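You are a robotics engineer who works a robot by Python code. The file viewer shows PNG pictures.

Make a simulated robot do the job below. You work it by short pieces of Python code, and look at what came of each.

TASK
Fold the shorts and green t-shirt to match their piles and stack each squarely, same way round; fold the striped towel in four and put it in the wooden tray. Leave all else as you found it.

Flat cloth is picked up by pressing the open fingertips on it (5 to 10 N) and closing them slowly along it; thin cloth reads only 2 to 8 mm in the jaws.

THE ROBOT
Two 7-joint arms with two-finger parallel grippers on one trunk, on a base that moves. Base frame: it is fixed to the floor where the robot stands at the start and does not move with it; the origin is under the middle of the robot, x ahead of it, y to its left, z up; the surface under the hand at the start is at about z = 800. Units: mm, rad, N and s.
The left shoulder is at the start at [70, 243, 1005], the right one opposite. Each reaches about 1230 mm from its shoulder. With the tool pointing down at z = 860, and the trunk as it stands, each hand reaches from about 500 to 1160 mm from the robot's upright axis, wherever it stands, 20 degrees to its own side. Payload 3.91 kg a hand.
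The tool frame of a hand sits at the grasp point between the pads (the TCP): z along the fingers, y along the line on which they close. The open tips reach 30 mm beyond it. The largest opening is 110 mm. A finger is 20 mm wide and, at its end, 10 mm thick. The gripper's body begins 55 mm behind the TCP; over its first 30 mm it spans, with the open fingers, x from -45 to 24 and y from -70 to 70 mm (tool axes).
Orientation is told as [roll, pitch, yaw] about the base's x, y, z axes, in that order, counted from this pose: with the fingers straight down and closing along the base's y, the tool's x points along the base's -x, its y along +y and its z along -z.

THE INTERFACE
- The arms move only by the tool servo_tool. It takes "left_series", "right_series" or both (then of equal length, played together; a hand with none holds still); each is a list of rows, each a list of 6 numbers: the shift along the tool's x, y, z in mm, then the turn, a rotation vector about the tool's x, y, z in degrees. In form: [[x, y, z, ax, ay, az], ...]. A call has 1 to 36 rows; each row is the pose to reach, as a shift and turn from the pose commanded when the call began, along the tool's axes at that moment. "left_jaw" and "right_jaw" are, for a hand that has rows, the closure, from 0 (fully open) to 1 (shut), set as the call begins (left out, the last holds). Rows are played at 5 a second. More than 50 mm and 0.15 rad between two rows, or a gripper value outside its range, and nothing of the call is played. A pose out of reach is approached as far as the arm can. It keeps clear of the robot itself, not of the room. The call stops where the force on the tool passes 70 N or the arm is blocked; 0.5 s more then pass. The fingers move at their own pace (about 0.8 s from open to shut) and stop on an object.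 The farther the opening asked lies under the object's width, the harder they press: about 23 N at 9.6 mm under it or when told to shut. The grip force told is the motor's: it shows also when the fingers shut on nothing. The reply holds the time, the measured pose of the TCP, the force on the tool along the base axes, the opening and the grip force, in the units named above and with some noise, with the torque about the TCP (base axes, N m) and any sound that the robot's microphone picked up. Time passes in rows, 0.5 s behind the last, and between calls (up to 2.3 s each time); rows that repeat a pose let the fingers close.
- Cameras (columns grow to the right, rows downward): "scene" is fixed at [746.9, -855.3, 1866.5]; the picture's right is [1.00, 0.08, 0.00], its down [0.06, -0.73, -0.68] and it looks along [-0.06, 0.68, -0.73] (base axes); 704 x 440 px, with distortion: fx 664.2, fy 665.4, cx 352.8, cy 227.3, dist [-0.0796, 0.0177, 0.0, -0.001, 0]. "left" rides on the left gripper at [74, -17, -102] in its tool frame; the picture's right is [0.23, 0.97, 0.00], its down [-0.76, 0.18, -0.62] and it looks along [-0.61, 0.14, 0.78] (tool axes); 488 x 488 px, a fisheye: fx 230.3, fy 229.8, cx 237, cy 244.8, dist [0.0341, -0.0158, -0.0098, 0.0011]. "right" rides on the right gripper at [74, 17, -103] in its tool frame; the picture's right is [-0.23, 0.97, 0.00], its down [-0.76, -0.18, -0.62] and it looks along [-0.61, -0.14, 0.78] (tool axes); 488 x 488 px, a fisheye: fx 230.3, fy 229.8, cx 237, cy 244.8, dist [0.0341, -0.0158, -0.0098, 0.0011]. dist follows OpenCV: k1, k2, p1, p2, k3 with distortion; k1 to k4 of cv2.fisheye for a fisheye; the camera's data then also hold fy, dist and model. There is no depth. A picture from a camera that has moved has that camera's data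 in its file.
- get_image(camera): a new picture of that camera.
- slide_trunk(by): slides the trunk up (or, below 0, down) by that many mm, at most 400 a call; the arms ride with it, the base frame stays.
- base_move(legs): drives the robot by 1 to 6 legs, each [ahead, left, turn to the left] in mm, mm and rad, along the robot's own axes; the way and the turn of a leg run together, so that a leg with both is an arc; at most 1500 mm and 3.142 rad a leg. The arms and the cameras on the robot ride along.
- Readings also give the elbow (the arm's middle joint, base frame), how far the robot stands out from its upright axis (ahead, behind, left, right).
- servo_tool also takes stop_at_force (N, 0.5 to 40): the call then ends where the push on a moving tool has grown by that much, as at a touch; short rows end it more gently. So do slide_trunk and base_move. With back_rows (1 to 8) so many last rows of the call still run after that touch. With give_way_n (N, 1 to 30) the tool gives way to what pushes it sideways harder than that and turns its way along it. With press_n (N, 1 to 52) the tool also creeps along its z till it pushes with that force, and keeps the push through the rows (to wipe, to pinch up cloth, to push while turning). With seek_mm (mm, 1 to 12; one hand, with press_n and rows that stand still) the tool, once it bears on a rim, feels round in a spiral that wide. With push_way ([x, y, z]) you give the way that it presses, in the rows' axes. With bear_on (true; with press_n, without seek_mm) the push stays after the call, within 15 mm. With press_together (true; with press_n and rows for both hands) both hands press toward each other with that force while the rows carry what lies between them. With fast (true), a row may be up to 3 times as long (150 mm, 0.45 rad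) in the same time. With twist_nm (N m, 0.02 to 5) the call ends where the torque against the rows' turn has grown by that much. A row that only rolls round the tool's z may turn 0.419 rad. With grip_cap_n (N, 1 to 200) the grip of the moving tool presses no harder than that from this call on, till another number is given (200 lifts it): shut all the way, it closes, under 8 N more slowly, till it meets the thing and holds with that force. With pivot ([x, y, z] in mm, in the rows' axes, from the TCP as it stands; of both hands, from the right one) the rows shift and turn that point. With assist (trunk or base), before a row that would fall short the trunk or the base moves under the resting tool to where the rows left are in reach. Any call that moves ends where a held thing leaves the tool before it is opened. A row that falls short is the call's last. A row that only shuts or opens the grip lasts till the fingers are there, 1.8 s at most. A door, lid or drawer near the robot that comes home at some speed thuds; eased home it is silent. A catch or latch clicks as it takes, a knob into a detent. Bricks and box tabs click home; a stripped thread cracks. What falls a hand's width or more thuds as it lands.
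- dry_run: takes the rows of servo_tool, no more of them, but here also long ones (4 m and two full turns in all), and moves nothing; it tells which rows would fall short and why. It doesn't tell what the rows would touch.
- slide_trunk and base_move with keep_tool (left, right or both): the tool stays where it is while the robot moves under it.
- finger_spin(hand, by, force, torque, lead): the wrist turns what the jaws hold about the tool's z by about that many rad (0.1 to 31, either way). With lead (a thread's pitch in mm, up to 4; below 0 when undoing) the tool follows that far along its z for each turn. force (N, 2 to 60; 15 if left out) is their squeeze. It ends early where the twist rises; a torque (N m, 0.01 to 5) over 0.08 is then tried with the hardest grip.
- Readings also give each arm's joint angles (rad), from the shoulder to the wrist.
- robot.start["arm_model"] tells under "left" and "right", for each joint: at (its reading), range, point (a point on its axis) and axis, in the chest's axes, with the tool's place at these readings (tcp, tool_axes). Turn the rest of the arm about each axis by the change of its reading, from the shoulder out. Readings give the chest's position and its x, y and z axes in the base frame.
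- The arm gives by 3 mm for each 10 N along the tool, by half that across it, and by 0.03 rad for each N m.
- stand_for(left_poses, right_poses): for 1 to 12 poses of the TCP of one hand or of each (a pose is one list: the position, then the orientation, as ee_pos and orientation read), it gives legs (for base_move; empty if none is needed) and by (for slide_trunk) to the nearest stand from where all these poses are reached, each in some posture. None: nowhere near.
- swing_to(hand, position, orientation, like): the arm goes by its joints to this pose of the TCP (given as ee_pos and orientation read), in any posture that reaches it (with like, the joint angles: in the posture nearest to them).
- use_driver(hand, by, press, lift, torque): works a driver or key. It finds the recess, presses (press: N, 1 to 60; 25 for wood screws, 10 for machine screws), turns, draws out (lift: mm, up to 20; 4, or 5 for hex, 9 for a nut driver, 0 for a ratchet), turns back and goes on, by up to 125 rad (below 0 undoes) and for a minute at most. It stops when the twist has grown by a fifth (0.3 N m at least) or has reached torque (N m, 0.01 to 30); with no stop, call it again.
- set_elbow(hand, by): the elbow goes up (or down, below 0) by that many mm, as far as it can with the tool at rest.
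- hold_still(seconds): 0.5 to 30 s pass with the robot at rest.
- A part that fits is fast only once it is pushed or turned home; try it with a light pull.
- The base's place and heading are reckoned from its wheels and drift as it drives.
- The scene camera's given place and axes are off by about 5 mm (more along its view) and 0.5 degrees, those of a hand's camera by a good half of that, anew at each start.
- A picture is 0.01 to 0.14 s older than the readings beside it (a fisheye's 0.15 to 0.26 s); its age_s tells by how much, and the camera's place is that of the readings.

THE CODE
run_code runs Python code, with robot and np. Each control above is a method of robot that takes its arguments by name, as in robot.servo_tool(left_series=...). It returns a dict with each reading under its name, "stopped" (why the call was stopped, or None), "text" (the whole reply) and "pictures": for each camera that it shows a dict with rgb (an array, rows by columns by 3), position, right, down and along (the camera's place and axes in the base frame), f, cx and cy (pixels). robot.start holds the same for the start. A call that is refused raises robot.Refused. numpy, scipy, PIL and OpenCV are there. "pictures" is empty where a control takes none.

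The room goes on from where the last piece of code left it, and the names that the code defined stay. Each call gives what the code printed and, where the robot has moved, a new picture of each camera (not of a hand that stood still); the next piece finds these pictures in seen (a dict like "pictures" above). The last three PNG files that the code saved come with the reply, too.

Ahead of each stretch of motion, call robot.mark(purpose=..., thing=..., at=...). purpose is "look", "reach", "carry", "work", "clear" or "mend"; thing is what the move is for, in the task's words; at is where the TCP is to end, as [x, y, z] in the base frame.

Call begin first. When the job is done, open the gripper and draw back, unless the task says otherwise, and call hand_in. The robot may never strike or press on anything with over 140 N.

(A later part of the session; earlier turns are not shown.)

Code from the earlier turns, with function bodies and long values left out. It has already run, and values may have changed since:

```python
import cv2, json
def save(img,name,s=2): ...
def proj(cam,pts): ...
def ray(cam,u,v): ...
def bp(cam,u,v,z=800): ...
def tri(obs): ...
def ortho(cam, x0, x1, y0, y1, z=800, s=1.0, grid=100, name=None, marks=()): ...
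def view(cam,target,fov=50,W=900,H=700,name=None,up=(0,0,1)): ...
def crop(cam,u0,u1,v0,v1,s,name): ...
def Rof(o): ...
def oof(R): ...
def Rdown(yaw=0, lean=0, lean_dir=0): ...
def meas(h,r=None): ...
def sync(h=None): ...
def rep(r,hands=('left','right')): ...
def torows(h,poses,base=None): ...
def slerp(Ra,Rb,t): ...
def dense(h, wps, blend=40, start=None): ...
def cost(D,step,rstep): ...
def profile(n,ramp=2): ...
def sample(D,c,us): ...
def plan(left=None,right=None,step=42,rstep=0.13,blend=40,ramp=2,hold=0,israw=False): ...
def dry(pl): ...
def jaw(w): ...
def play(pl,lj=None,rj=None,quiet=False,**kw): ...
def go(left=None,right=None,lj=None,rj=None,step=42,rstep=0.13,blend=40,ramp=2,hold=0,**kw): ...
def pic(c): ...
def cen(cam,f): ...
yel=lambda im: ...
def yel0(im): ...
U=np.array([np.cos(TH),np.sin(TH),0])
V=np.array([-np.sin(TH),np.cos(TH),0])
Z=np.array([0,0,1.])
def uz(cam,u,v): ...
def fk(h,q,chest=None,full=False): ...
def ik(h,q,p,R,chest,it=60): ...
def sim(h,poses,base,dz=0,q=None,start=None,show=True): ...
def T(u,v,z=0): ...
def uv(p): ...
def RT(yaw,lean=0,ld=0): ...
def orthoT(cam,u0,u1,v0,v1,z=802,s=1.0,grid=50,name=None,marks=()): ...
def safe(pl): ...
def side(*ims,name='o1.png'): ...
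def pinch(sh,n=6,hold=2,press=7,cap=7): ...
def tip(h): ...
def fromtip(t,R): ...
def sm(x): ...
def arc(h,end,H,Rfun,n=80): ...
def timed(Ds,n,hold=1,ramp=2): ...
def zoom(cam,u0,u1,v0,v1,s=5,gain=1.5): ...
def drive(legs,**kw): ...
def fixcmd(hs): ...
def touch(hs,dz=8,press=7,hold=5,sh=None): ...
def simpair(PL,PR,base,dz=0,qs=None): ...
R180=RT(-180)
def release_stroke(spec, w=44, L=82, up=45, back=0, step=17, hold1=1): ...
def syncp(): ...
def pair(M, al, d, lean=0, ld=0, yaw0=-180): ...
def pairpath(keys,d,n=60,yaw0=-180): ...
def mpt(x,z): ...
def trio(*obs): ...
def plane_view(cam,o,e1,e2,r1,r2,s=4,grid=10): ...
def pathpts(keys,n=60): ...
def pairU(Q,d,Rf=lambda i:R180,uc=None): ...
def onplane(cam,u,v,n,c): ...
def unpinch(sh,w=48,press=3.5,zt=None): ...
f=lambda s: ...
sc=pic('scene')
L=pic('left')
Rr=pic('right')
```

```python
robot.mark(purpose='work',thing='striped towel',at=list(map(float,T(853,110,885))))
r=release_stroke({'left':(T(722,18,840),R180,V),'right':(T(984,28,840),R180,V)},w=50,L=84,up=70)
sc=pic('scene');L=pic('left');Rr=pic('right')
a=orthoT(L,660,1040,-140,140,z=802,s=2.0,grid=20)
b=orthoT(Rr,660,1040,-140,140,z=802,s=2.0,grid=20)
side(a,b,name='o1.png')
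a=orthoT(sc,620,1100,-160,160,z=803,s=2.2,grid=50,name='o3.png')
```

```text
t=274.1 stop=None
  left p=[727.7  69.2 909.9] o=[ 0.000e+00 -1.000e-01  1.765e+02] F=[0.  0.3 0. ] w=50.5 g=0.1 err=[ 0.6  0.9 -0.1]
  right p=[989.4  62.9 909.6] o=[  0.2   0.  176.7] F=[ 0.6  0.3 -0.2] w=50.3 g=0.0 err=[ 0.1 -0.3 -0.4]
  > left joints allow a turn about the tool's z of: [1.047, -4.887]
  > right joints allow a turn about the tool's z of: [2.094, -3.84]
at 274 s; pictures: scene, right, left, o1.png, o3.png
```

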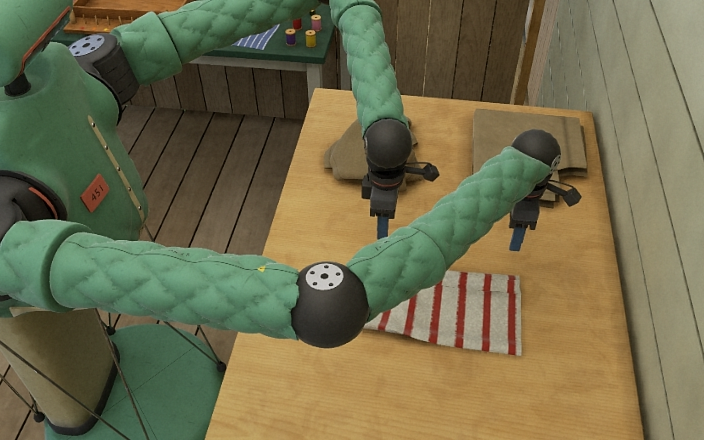

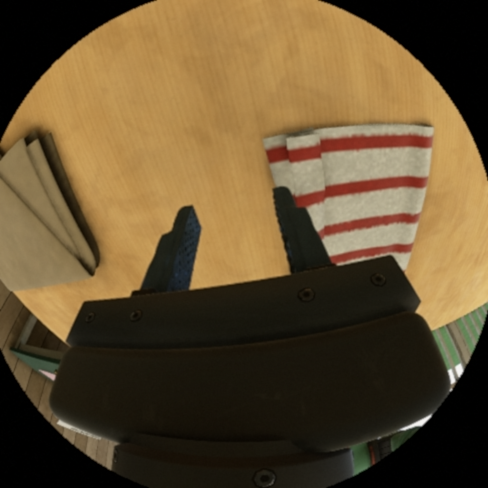

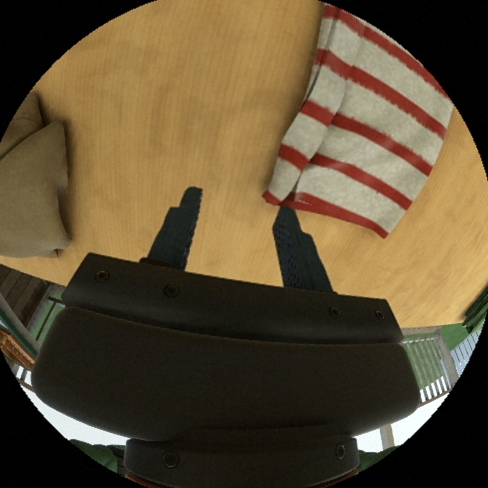

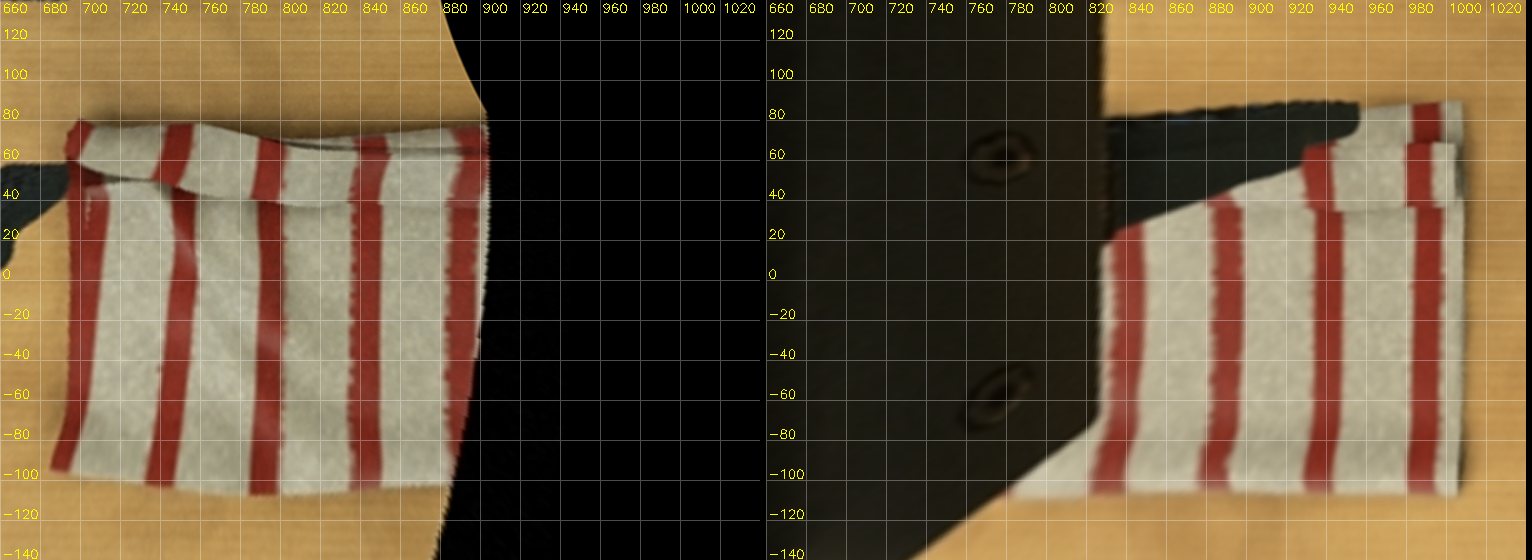

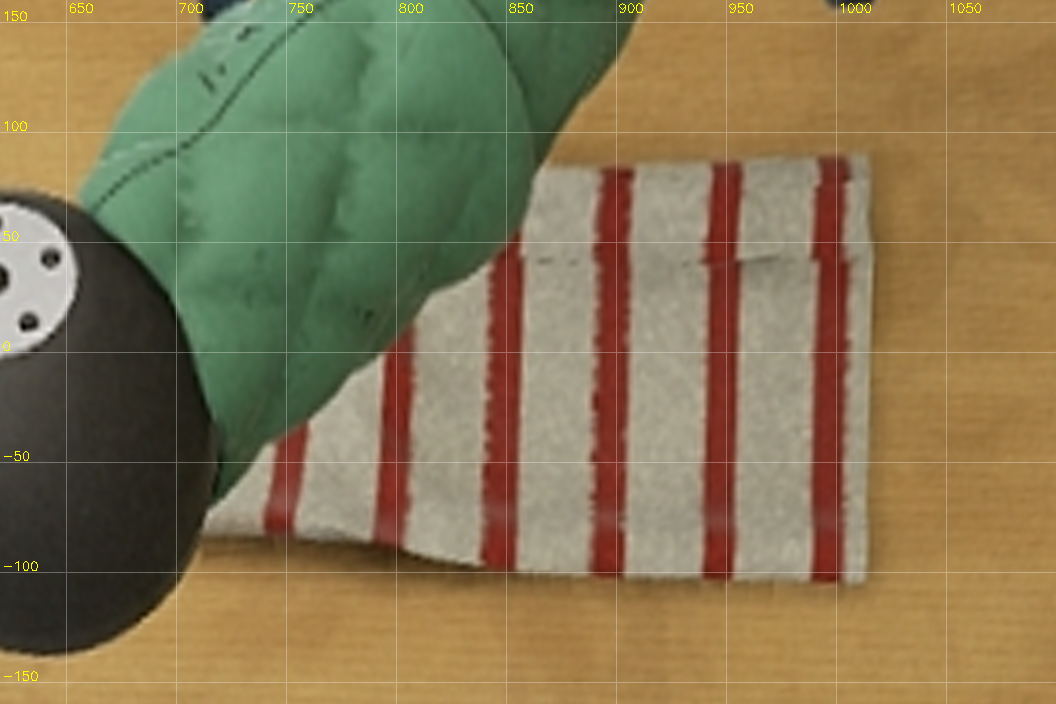

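```python
Rp=RT(-180,4,90)
robot.mark(purpose='mend',thing='striped towel',at=list(map(float,T(853,-76,834))))
pl=plan(left=[fromtip(T(724,-70,846),Rp)],right=[fromtip(T(982,-84,846),Rp)],step=40)
play(safe(pl),lj=54,rj=54)
sc=pic('scene');L=pic('left');Rr=pic('right')
a=orthoT(L,660,1040,-160,120,z=802,s=2.0,grid=20)
b=orthoT(Rr,660,1040,-160,120,z=802,s=2.0,grid=20)
side(a,b,name='o1.png')
print(uv(L['position']),L['position'][2],uv(Rr['position']),Rr['position'][2])
```

```text
t=276.9 stop=None
  left p=[ 719.1 -112.2  876. ] o=[ -3.9   0.  176.6] F=[0.2 0.3 0. ] w=53.5 g=0.0 err=[0.5 1.4 0.1]
  right p=[ 975.2 -141.6  875.3] o=[ -3.9  -0.3 176.7] F=[ 0.6  0.3 -0.1] w=54.3 g=0.1 err=[-0.2  0.9 -0.6]
  > left joints allow a turn about the tool's z of: [1.222, -4.712]
  > right joints allow a turn about the tool's z of: [2.094, -3.84]
[797.19935515 -60.41016596] 978.9 [1055.16686997 -109.74231874] 976.3
at 277 s; pictures: scene, right, left, o1.png
```

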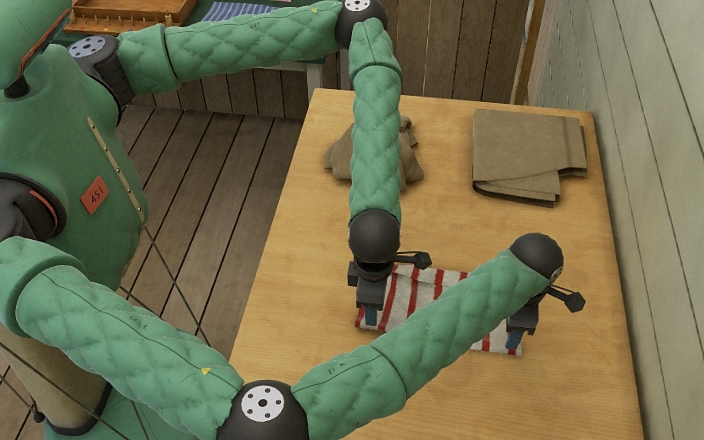

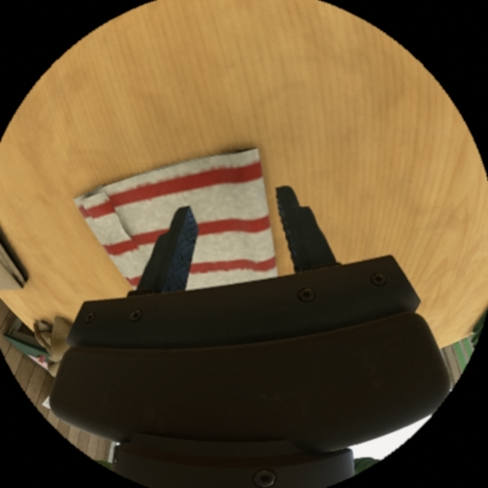

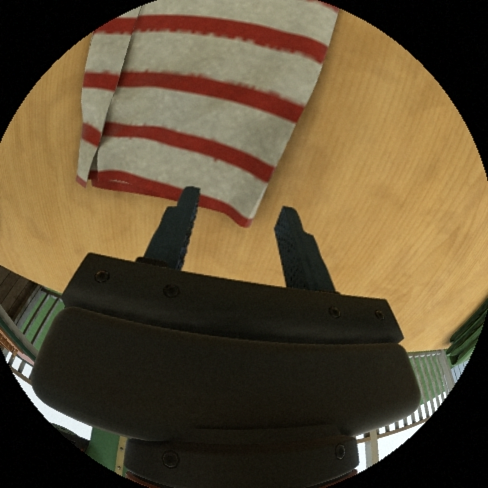

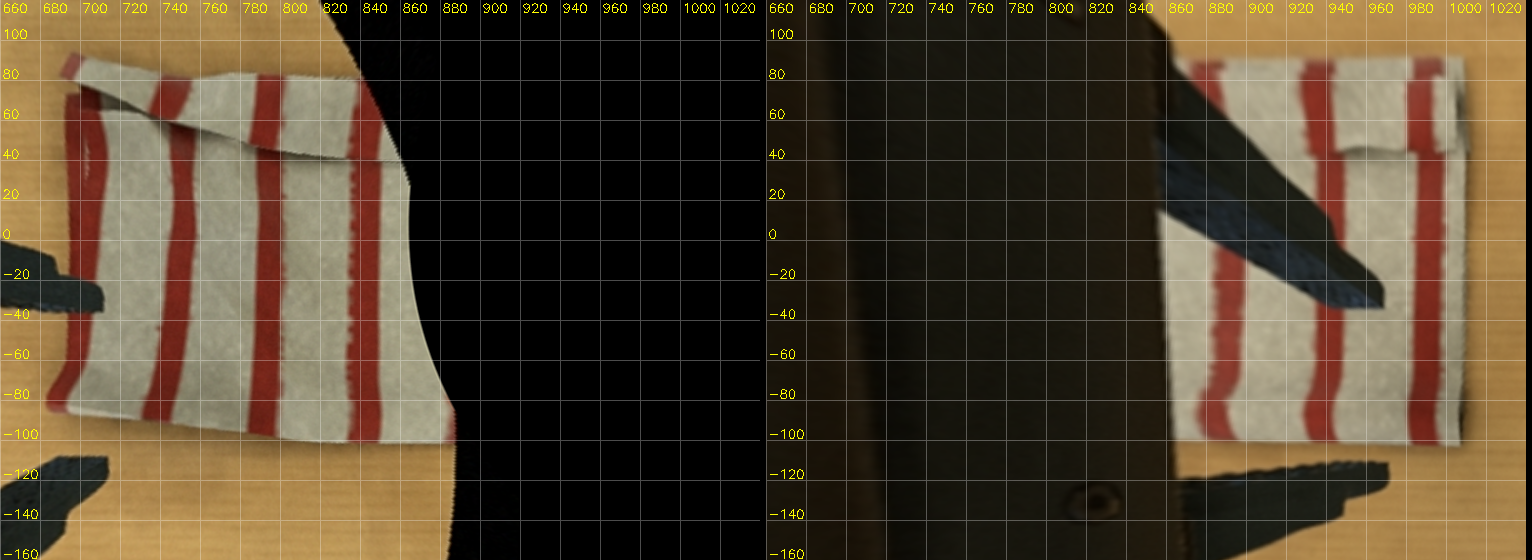

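```python
robot.mark(purpose='mend',thing='striped towel',at=list(map(float,T(853,-50,833))))
go(left=[fromtip(T(724,-64,813),Rp)],right=[fromtip(T(982,-79,813),Rp)],step=20,ramp=1)
r=touch(['left','right'],dz=9,press=7,hold=4)
Lb=pic('left');Rb=pic('right')
r=pinch({'left':V*23,'right':V*23},n=4,hold=4,press=7,cap=30);fixcmd(['left','right'])
L=pic('left');Rr=pic('right')
side(zoom(Lb,110,380,60,300,3,1.2),zoom(Rb,110,380,60,300,3,1.2),name='o1.png')
side(zoom(L,110,380,60,300,3,1.2),zoom(Rr,110,380,60,300,3,1.2),name='o2.png')
```

```text
t=277.9 stop=None
  left p=[ 719.1 -106.2  843.3] o=[ -4.    0.  176.6] F=[0.  0.2 0.1] w=53.5 g=0.0 err=[0.1 1.5 0.4]
  right p=[ 975.8 -137.1  842.7] o=[-4.000e+00  1.000e-01  1.767e+02] F=[ 0.6  0.1 -0.1] w=54.3 g=0.1 err=[ 0.1  0.4 -0.2]
  > left joints allow a turn about the tool's z of: [1.222, -4.712]
  > right joints allow a turn about the tool's z of: [2.094, -3.84]
t=279.3 stop=None
  left p=[ 718.8 -105.4  832.2] o=[ -3.5   0.  176.6] F=[0.2 1.3 6.5] w=53.2 g=0.0 err=[-0.2  1.6 -1.7]
  right p=[ 976.  -136.4  832.9] o=[ -3.7   0.2 176.6] F=[-0.8  0.7  6.8] w=54.2 g=0.1 err=[ 0.3  0.5 -1. ]
  > left joints allow a turn about the tool's z of: [1.222, -4.712]
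  > right joints allow a turn about the tool's z of: [2.094, -3.84]
t=281.1 stop=None
  left p=[720.  -83.  831.8] o=[ -4.1   0.2 176.7] F=[ 1.  -0.6  6.9] w=4.6 g=22.6 err=[-0.1 -0.6 -0.4]
  right p=[ 977.  -113.7  831.6] o=[-4.300e+00  1.000e-01  1.767e+02] F=[-0.1 -0.5  7. ] w=7.6 g=8.9 err=[-0.3 -0.3 -1.3]
  > left joints allow a turn about the tool's z of: [1.222, -4.712]
  > right joints allow a turn about the tool's z of: [2.094, -3.84]
at 281 s; pictures: scene, right, left, o1.png, o2.png
```

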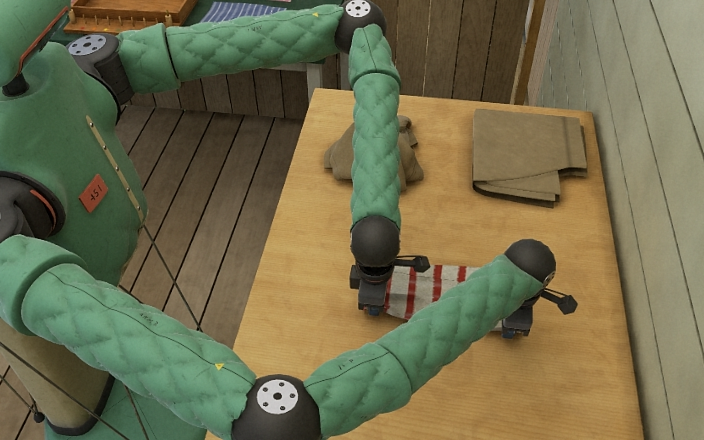

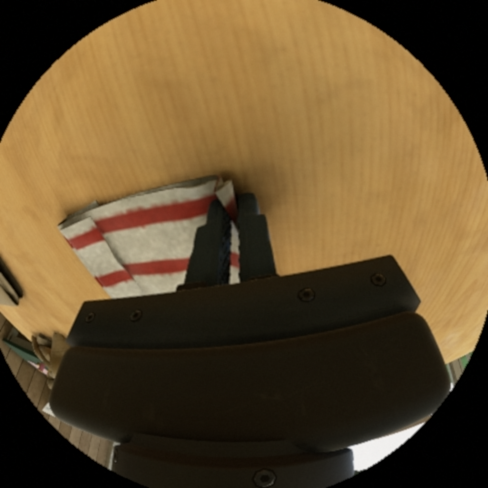

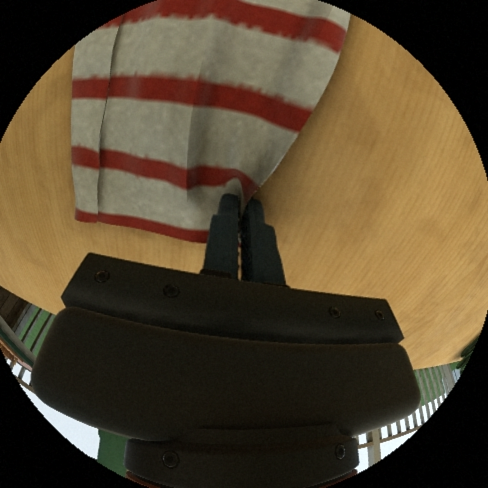

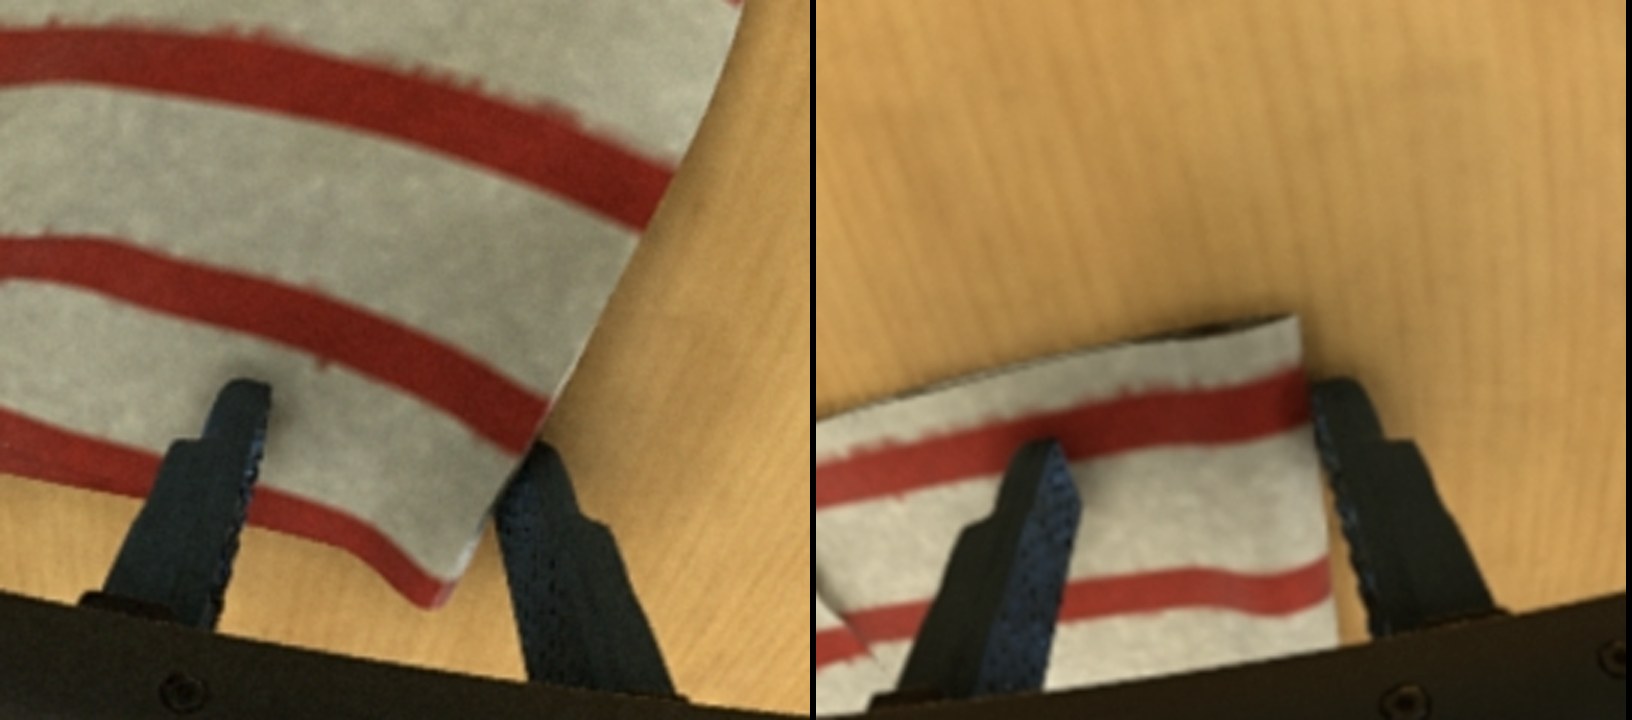

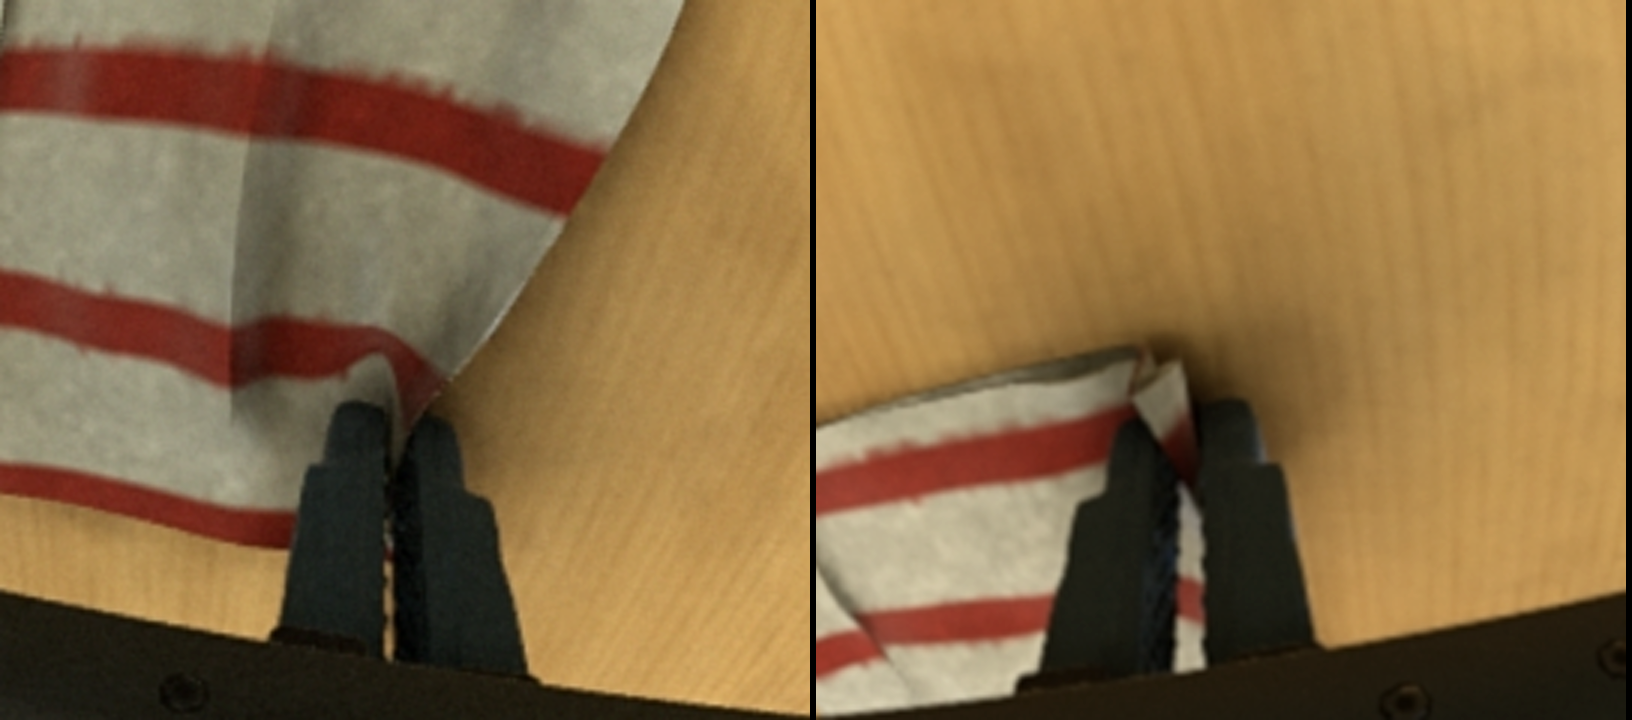

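```python
print(uv(tip('left')),uv(tip('right')))
robot.mark(purpose='mend',thing='striped towel',at=list(map(float,T(853,-120,1035))))
pl=plan(left=[fromtip(T(724,-40,880),R180),fromtip(T(723,-115,1005),R180)],right=[fromtip(T(982,-50,880),R180),fromtip(T(983,-115,1005),R180)],step=30,hold=2)
play(safe(pl),lj=0,rj=0,grip_cap_n=200)
sc=pic('scene');L=pic('left');Rr=pic('right')
crop(sc,330,620,130,400,4,'o1.png')
```

```text
[723.5839222  -39.17874261] [981.9249847  -55.03184715]
t=283.7 stop=None
  left p=[ 716.  -156.3 1033.8] o=[-2.000e-01 -1.000e-01  1.767e+02] F=[ 0.1  0.3 -0.3] w=4.5 g=22.6 err=[ 0.8  0.1 -1.2]
  right p=[ 975.1 -171.8 1033.9] o=[-1.000e-01 -2.000e-01  1.767e+02] F=[ 0.3  0.3 -0.6] w=7.4 g=8.7 err=[ 0.3 -0.4 -1.1]
  > left joints allow a turn about the tool's z of: [1.222, -5.411]
  > right joints allow a turn about the tool's z of: [2.094, -3.84]
at 284 s; pictures: scene, right, left, o1.png
```

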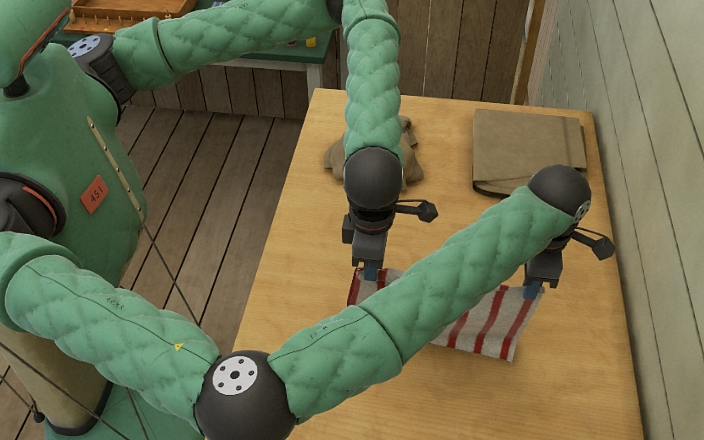

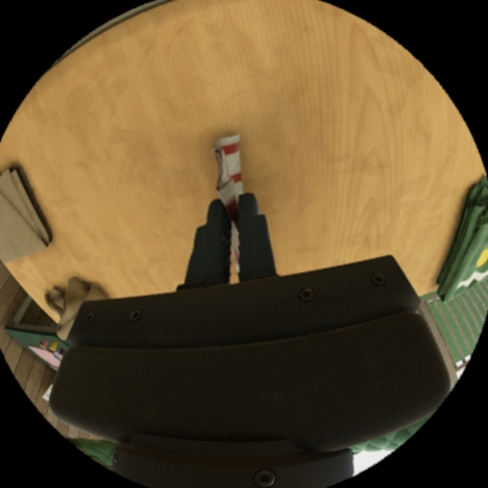

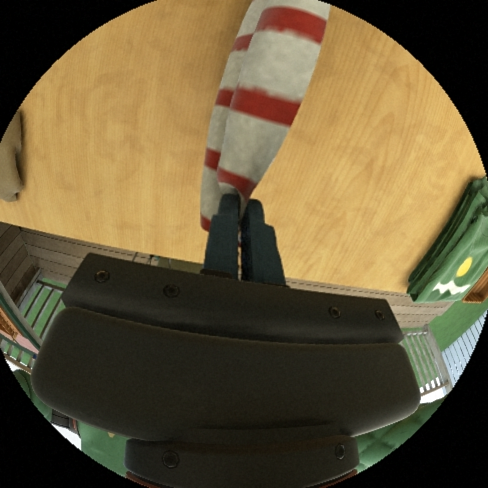

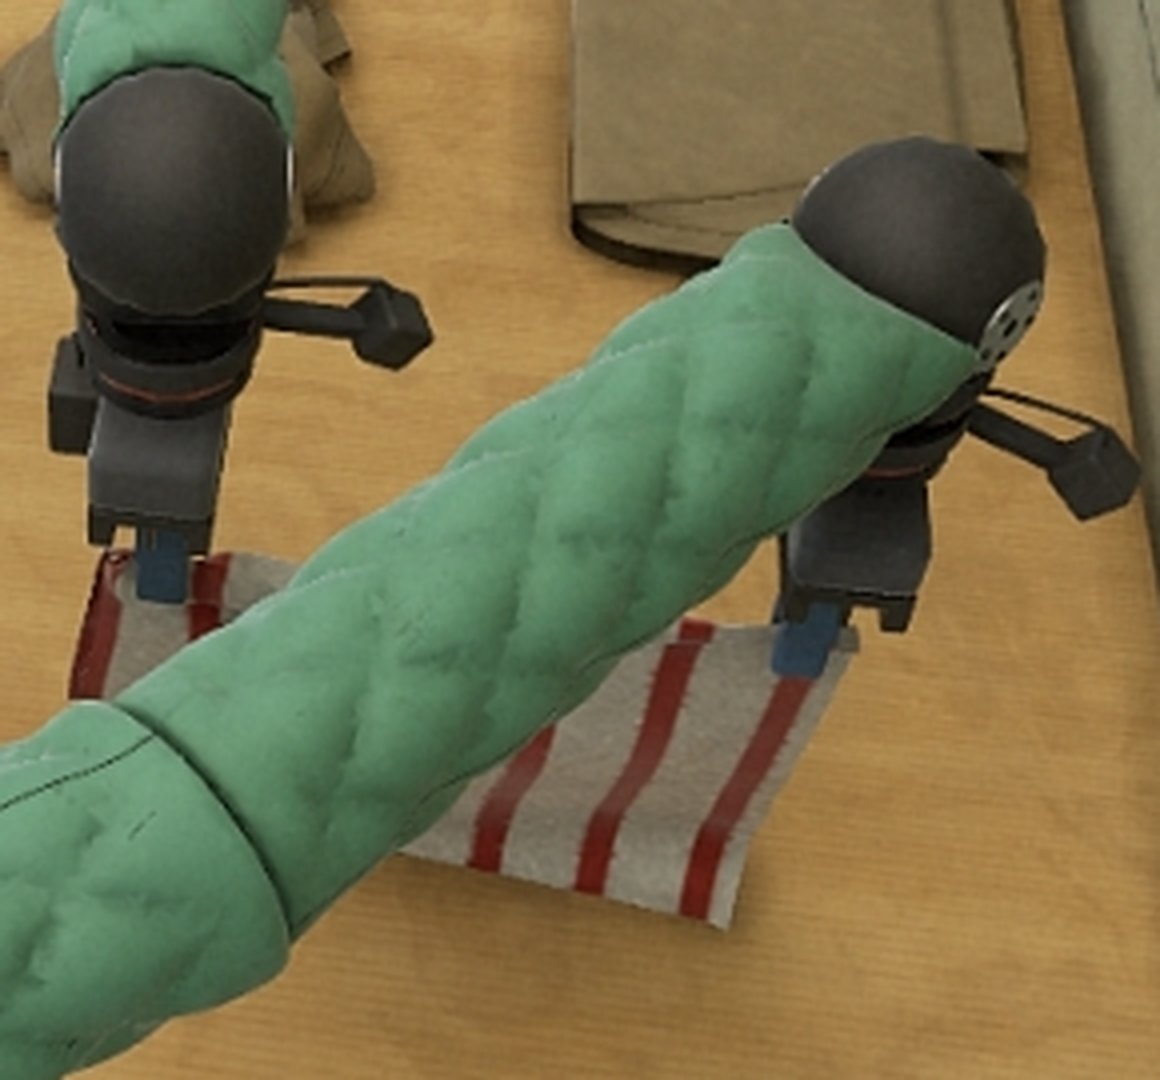

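```python
a=plane_view(Rr,T(1010,0,0),V,Z,(-180,-50),(790,1040),s=3.5,grid=20)
b=plane_view(sc,T(0,-115,0),U,Z,(680,1040),(780,1040),s=2.8,grid=20)
side(a,b,name='o1.png')
side(zoom(Rr,195,275,120,220,8,1.3),zoom(L,180,340,0,250,3.2,1.3),name='o2.png')
```

```text
at 284 s; pictures: o1.png, o2.png
```

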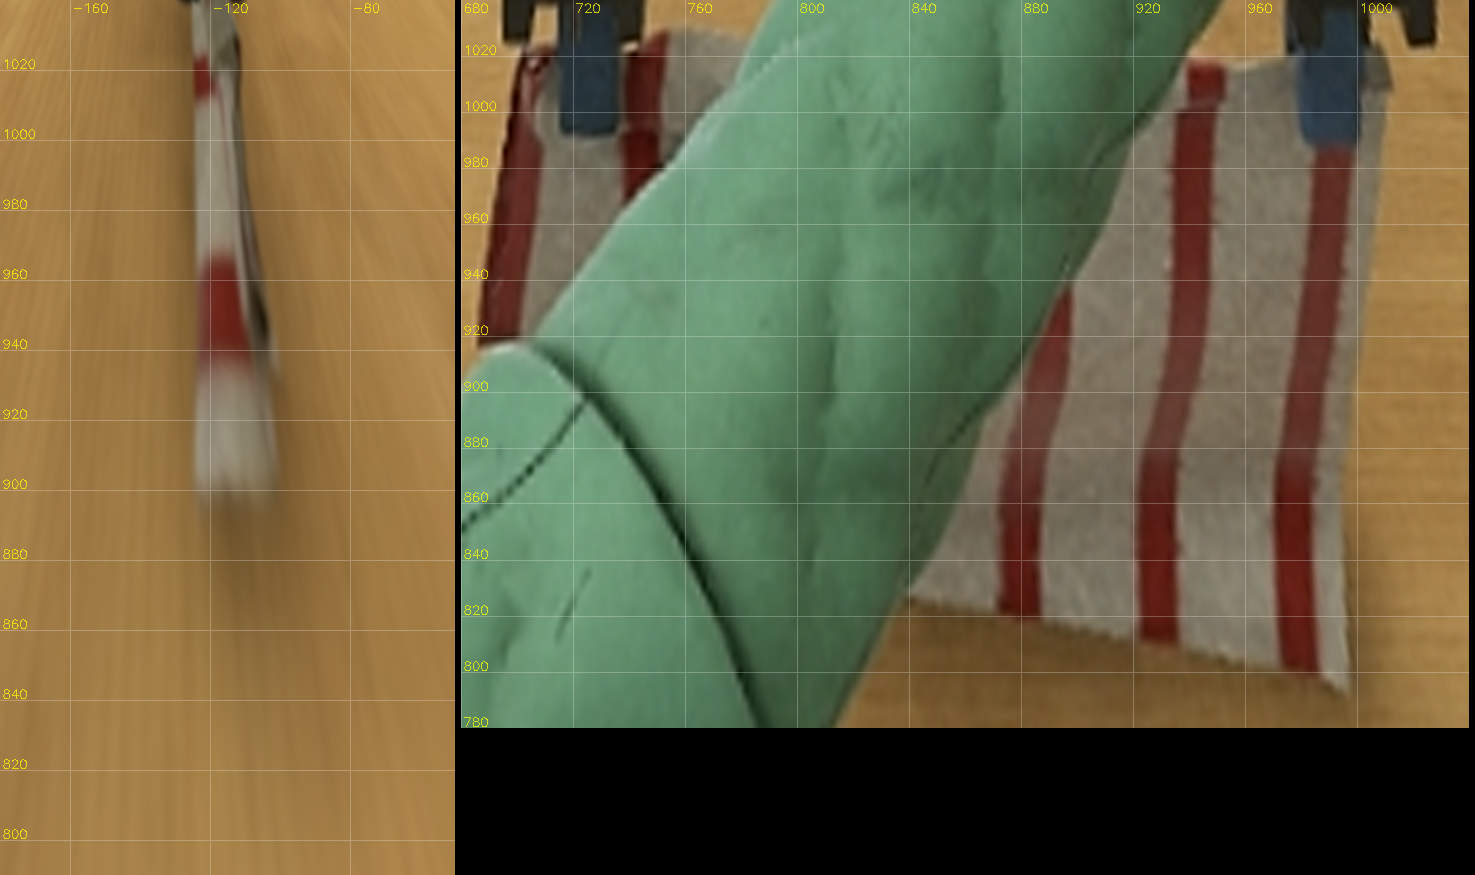

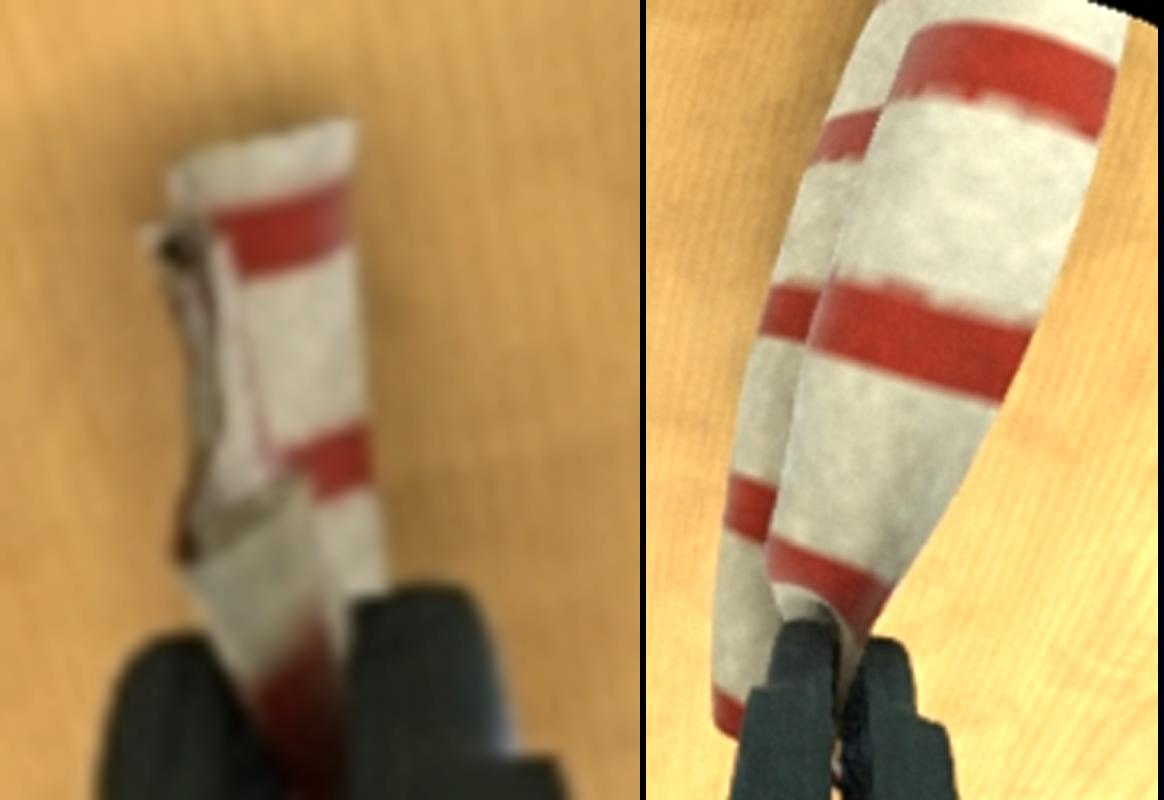

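```python
p,res=tri([(sc,511.8,362.5),(Rr,239.4,134.8)]);print(uv(p),p[2],res)
for px in[(239.4,134.8),(216.5,141.5),(212.5,148.8)]:
    for uu in(990,1000,1010):
        q=onplane(Rr,*px,U,uu);print(px,uv(q).round(),q[2].round())
for z in (810,830,850):
    q=onplane(L,202,226,Z,z);print('L',uv(q).round(),z)
print(uv(L['position']),L['position'][2],uv(Rr['position']),Rr['position'][2])
```

```text
[ 992.920901   -123.09651768] 807.2118489676201 [np.float64(2.897869487107639), np.float64(2.897869487107644)]
(239.4, 134.8) [ 990. -121.] 805.0
(239.4, 134.8) [1000. -123.] 855.0
(239.4, 134.8) [1010. -125.] 905.0
(216.5, 141.5) [990. -89.] 815.0
(216.5, 141.5) [1000.  -96.] 863.0
(216.5, 141.5) [1010. -102.] 911.0
(212.5, 148.8) [990. -87.] 853.0
(212.5, 148.8) [1000.  -94.] 895.0
(212.5, 148.8) [1010. -101.] 938.0
L [569. -89.] 810
L [583. -89.] 830
L [597. -90.] 850
[796.76231744 -97.99765055] 1135.7 [1056.42554682 -133.30894201] 1136.2
at 284 s; pictures: none, as the robot has not moved
```

```python
robot.mark(purpose='mend',thing='striped towel',at=list(map(float,T(853,75,845))))
Q=pathpts([T(853,-115,1005),T(853,-80,965),T(853,-10,895),T(853,62,820)],50)
l,r_=pairU(Q,260,lambda i:RT(-180,25*sm(i/49),-90))
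pl=plan(left=l,right=r_,step=24,israw=True,hold=1)
play(safe(pl))
sc=pic('scene');L=pic('left');Rr=pic('right')
a=orthoT(L,640,1040,-200,120,z=802,s=2.0,grid=20)
b=orthoT(Rr,660,1060,-200,120,z=802,s=2.0,grid=20)
side(a,b,name='o1.png')
a=orthoT(sc,620,1100,-220,120,z=803,s=2.2,grid=50,name='o3.png')
```

```text
t=288.1 stop=None
  left p=[726.2  32.8 846. ] o=[ 25.   -0.2 176.8] F=[0.9 0.1 0. ] w=4.5 g=22.9 err=[ 0.1 -0.1 -1.2]
  right p=[985.7  17.9 846.4] o=[2.510e+01 1.000e-01 1.768e+02] F=[ 0.2  1.1 -0.9] w=7.1 g=8.0 err=[ 0.  -0.1 -0.8]
  > left joints allow a turn about the tool's z of: [0.873, -5.411]
  > right joints allow a turn about the tool's z of: [1.92, -3.84]
at 288 s; pictures: scene, right, left, o1.png, o3.png
```

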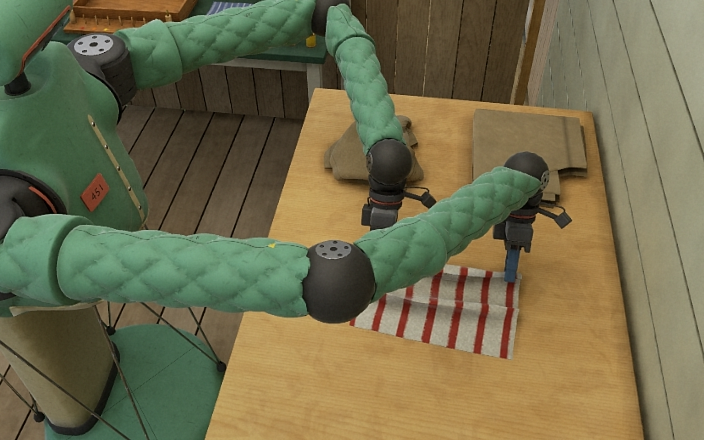

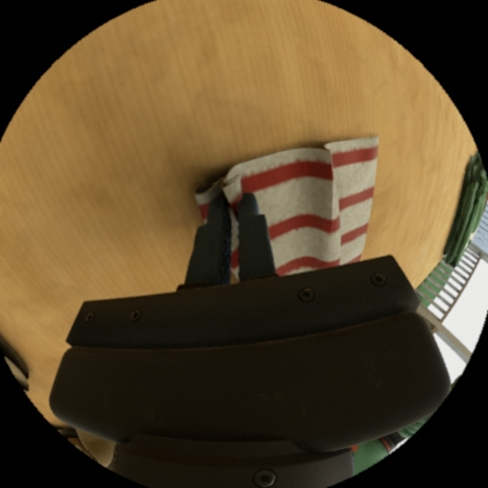

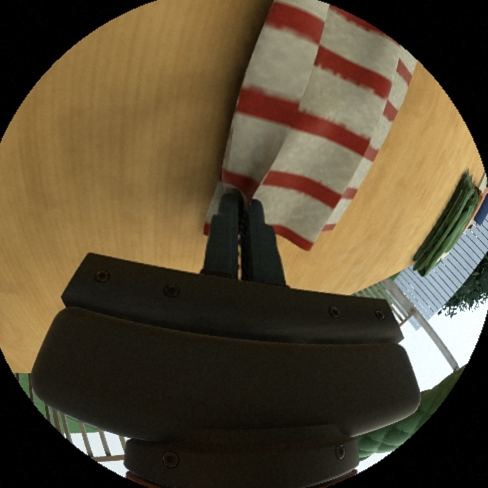

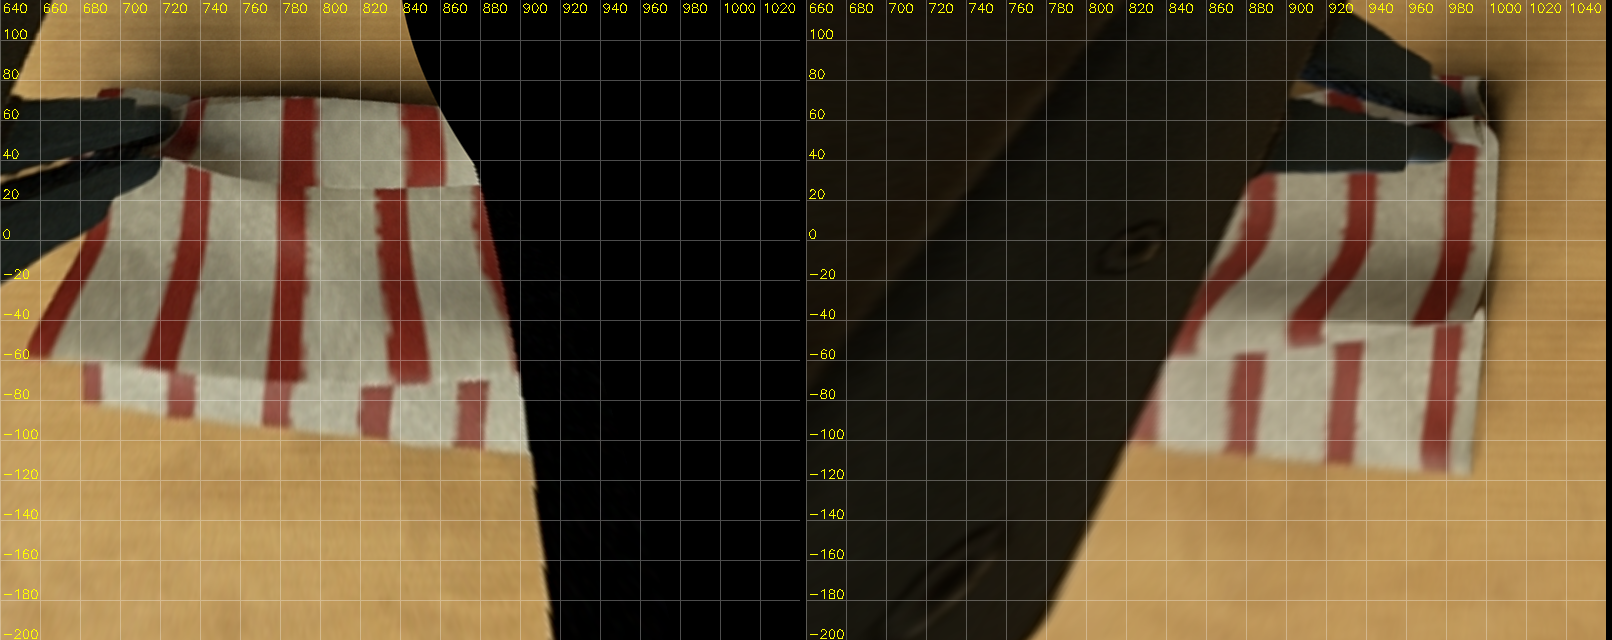

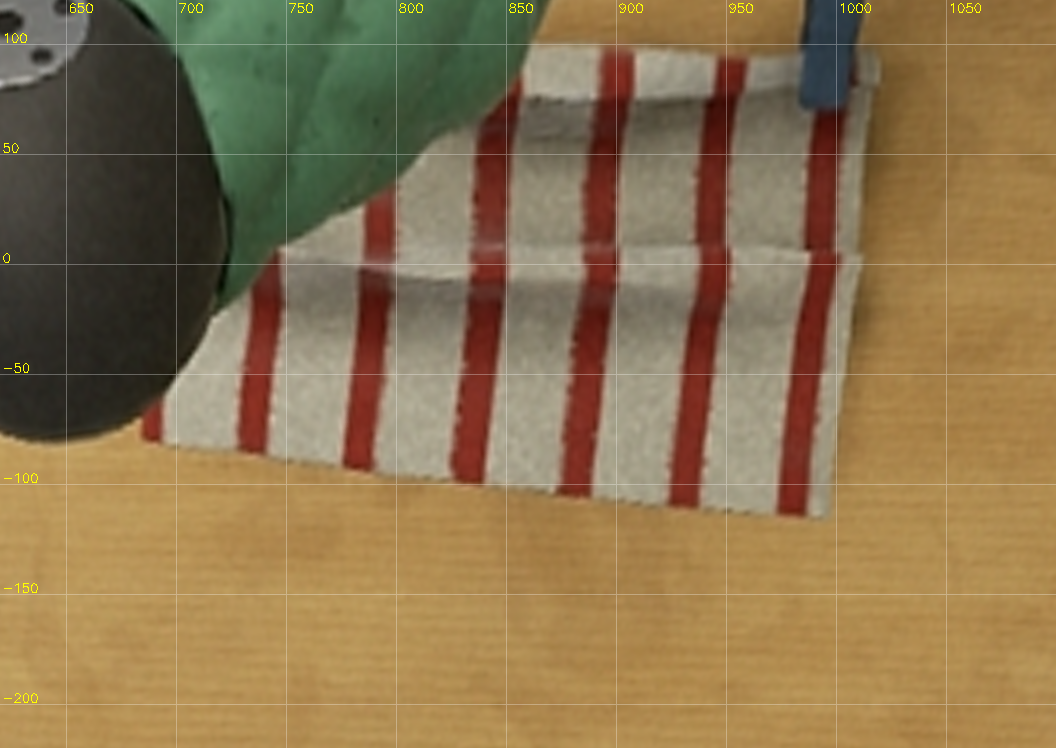

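```python
robot.mark(purpose='mend',thing='striped towel',at=list(map(float,T(853,165,847))))
Rl=RT(-180,25,-90)
pl=plan(left=[fromtip(T(723,152,820),Rl)],right=[fromtip(T(983,152,820),Rl)],step=20,hold=1)
play(safe(pl))
sc=pic('scene');L=pic('left');Rr=pic('right')
a=orthoT(L,640,1040,-110,210,z=802,s=2.0,grid=20)
b=orthoT(Rr,660,1060,-110,210,z=802,s=2.0,grid=20)
side(a,b,name='o1.png')
a=orthoT(sc,620,1100,-120,220,z=803,s=2.2,grid=50,name='o3.png')
```

```text
t=290.0 stop=None
  left p=[731.4 123.  846.3] o=[ 25.   -0.2 176.8] F=[ 0.6  0.  -0.3] w=4.5 g=23.0 err=[ 0.1  0.2 -0.9]
  right p=[990.7 107.6 846.1] o=[2.510e+01 1.000e-01 1.768e+02] F=[ 0.7  0.8 -0.5] w=7.1 g=8.4 err=[-0.1 -0.2 -1.1]
  > left joints allow a turn about the tool's z of: [0.873, -5.411]
  > right joints allow a turn about the tool's z of: [2.094, -3.84]
at 290 s; pictures: scene, right, left, o1.png, o3.png
```

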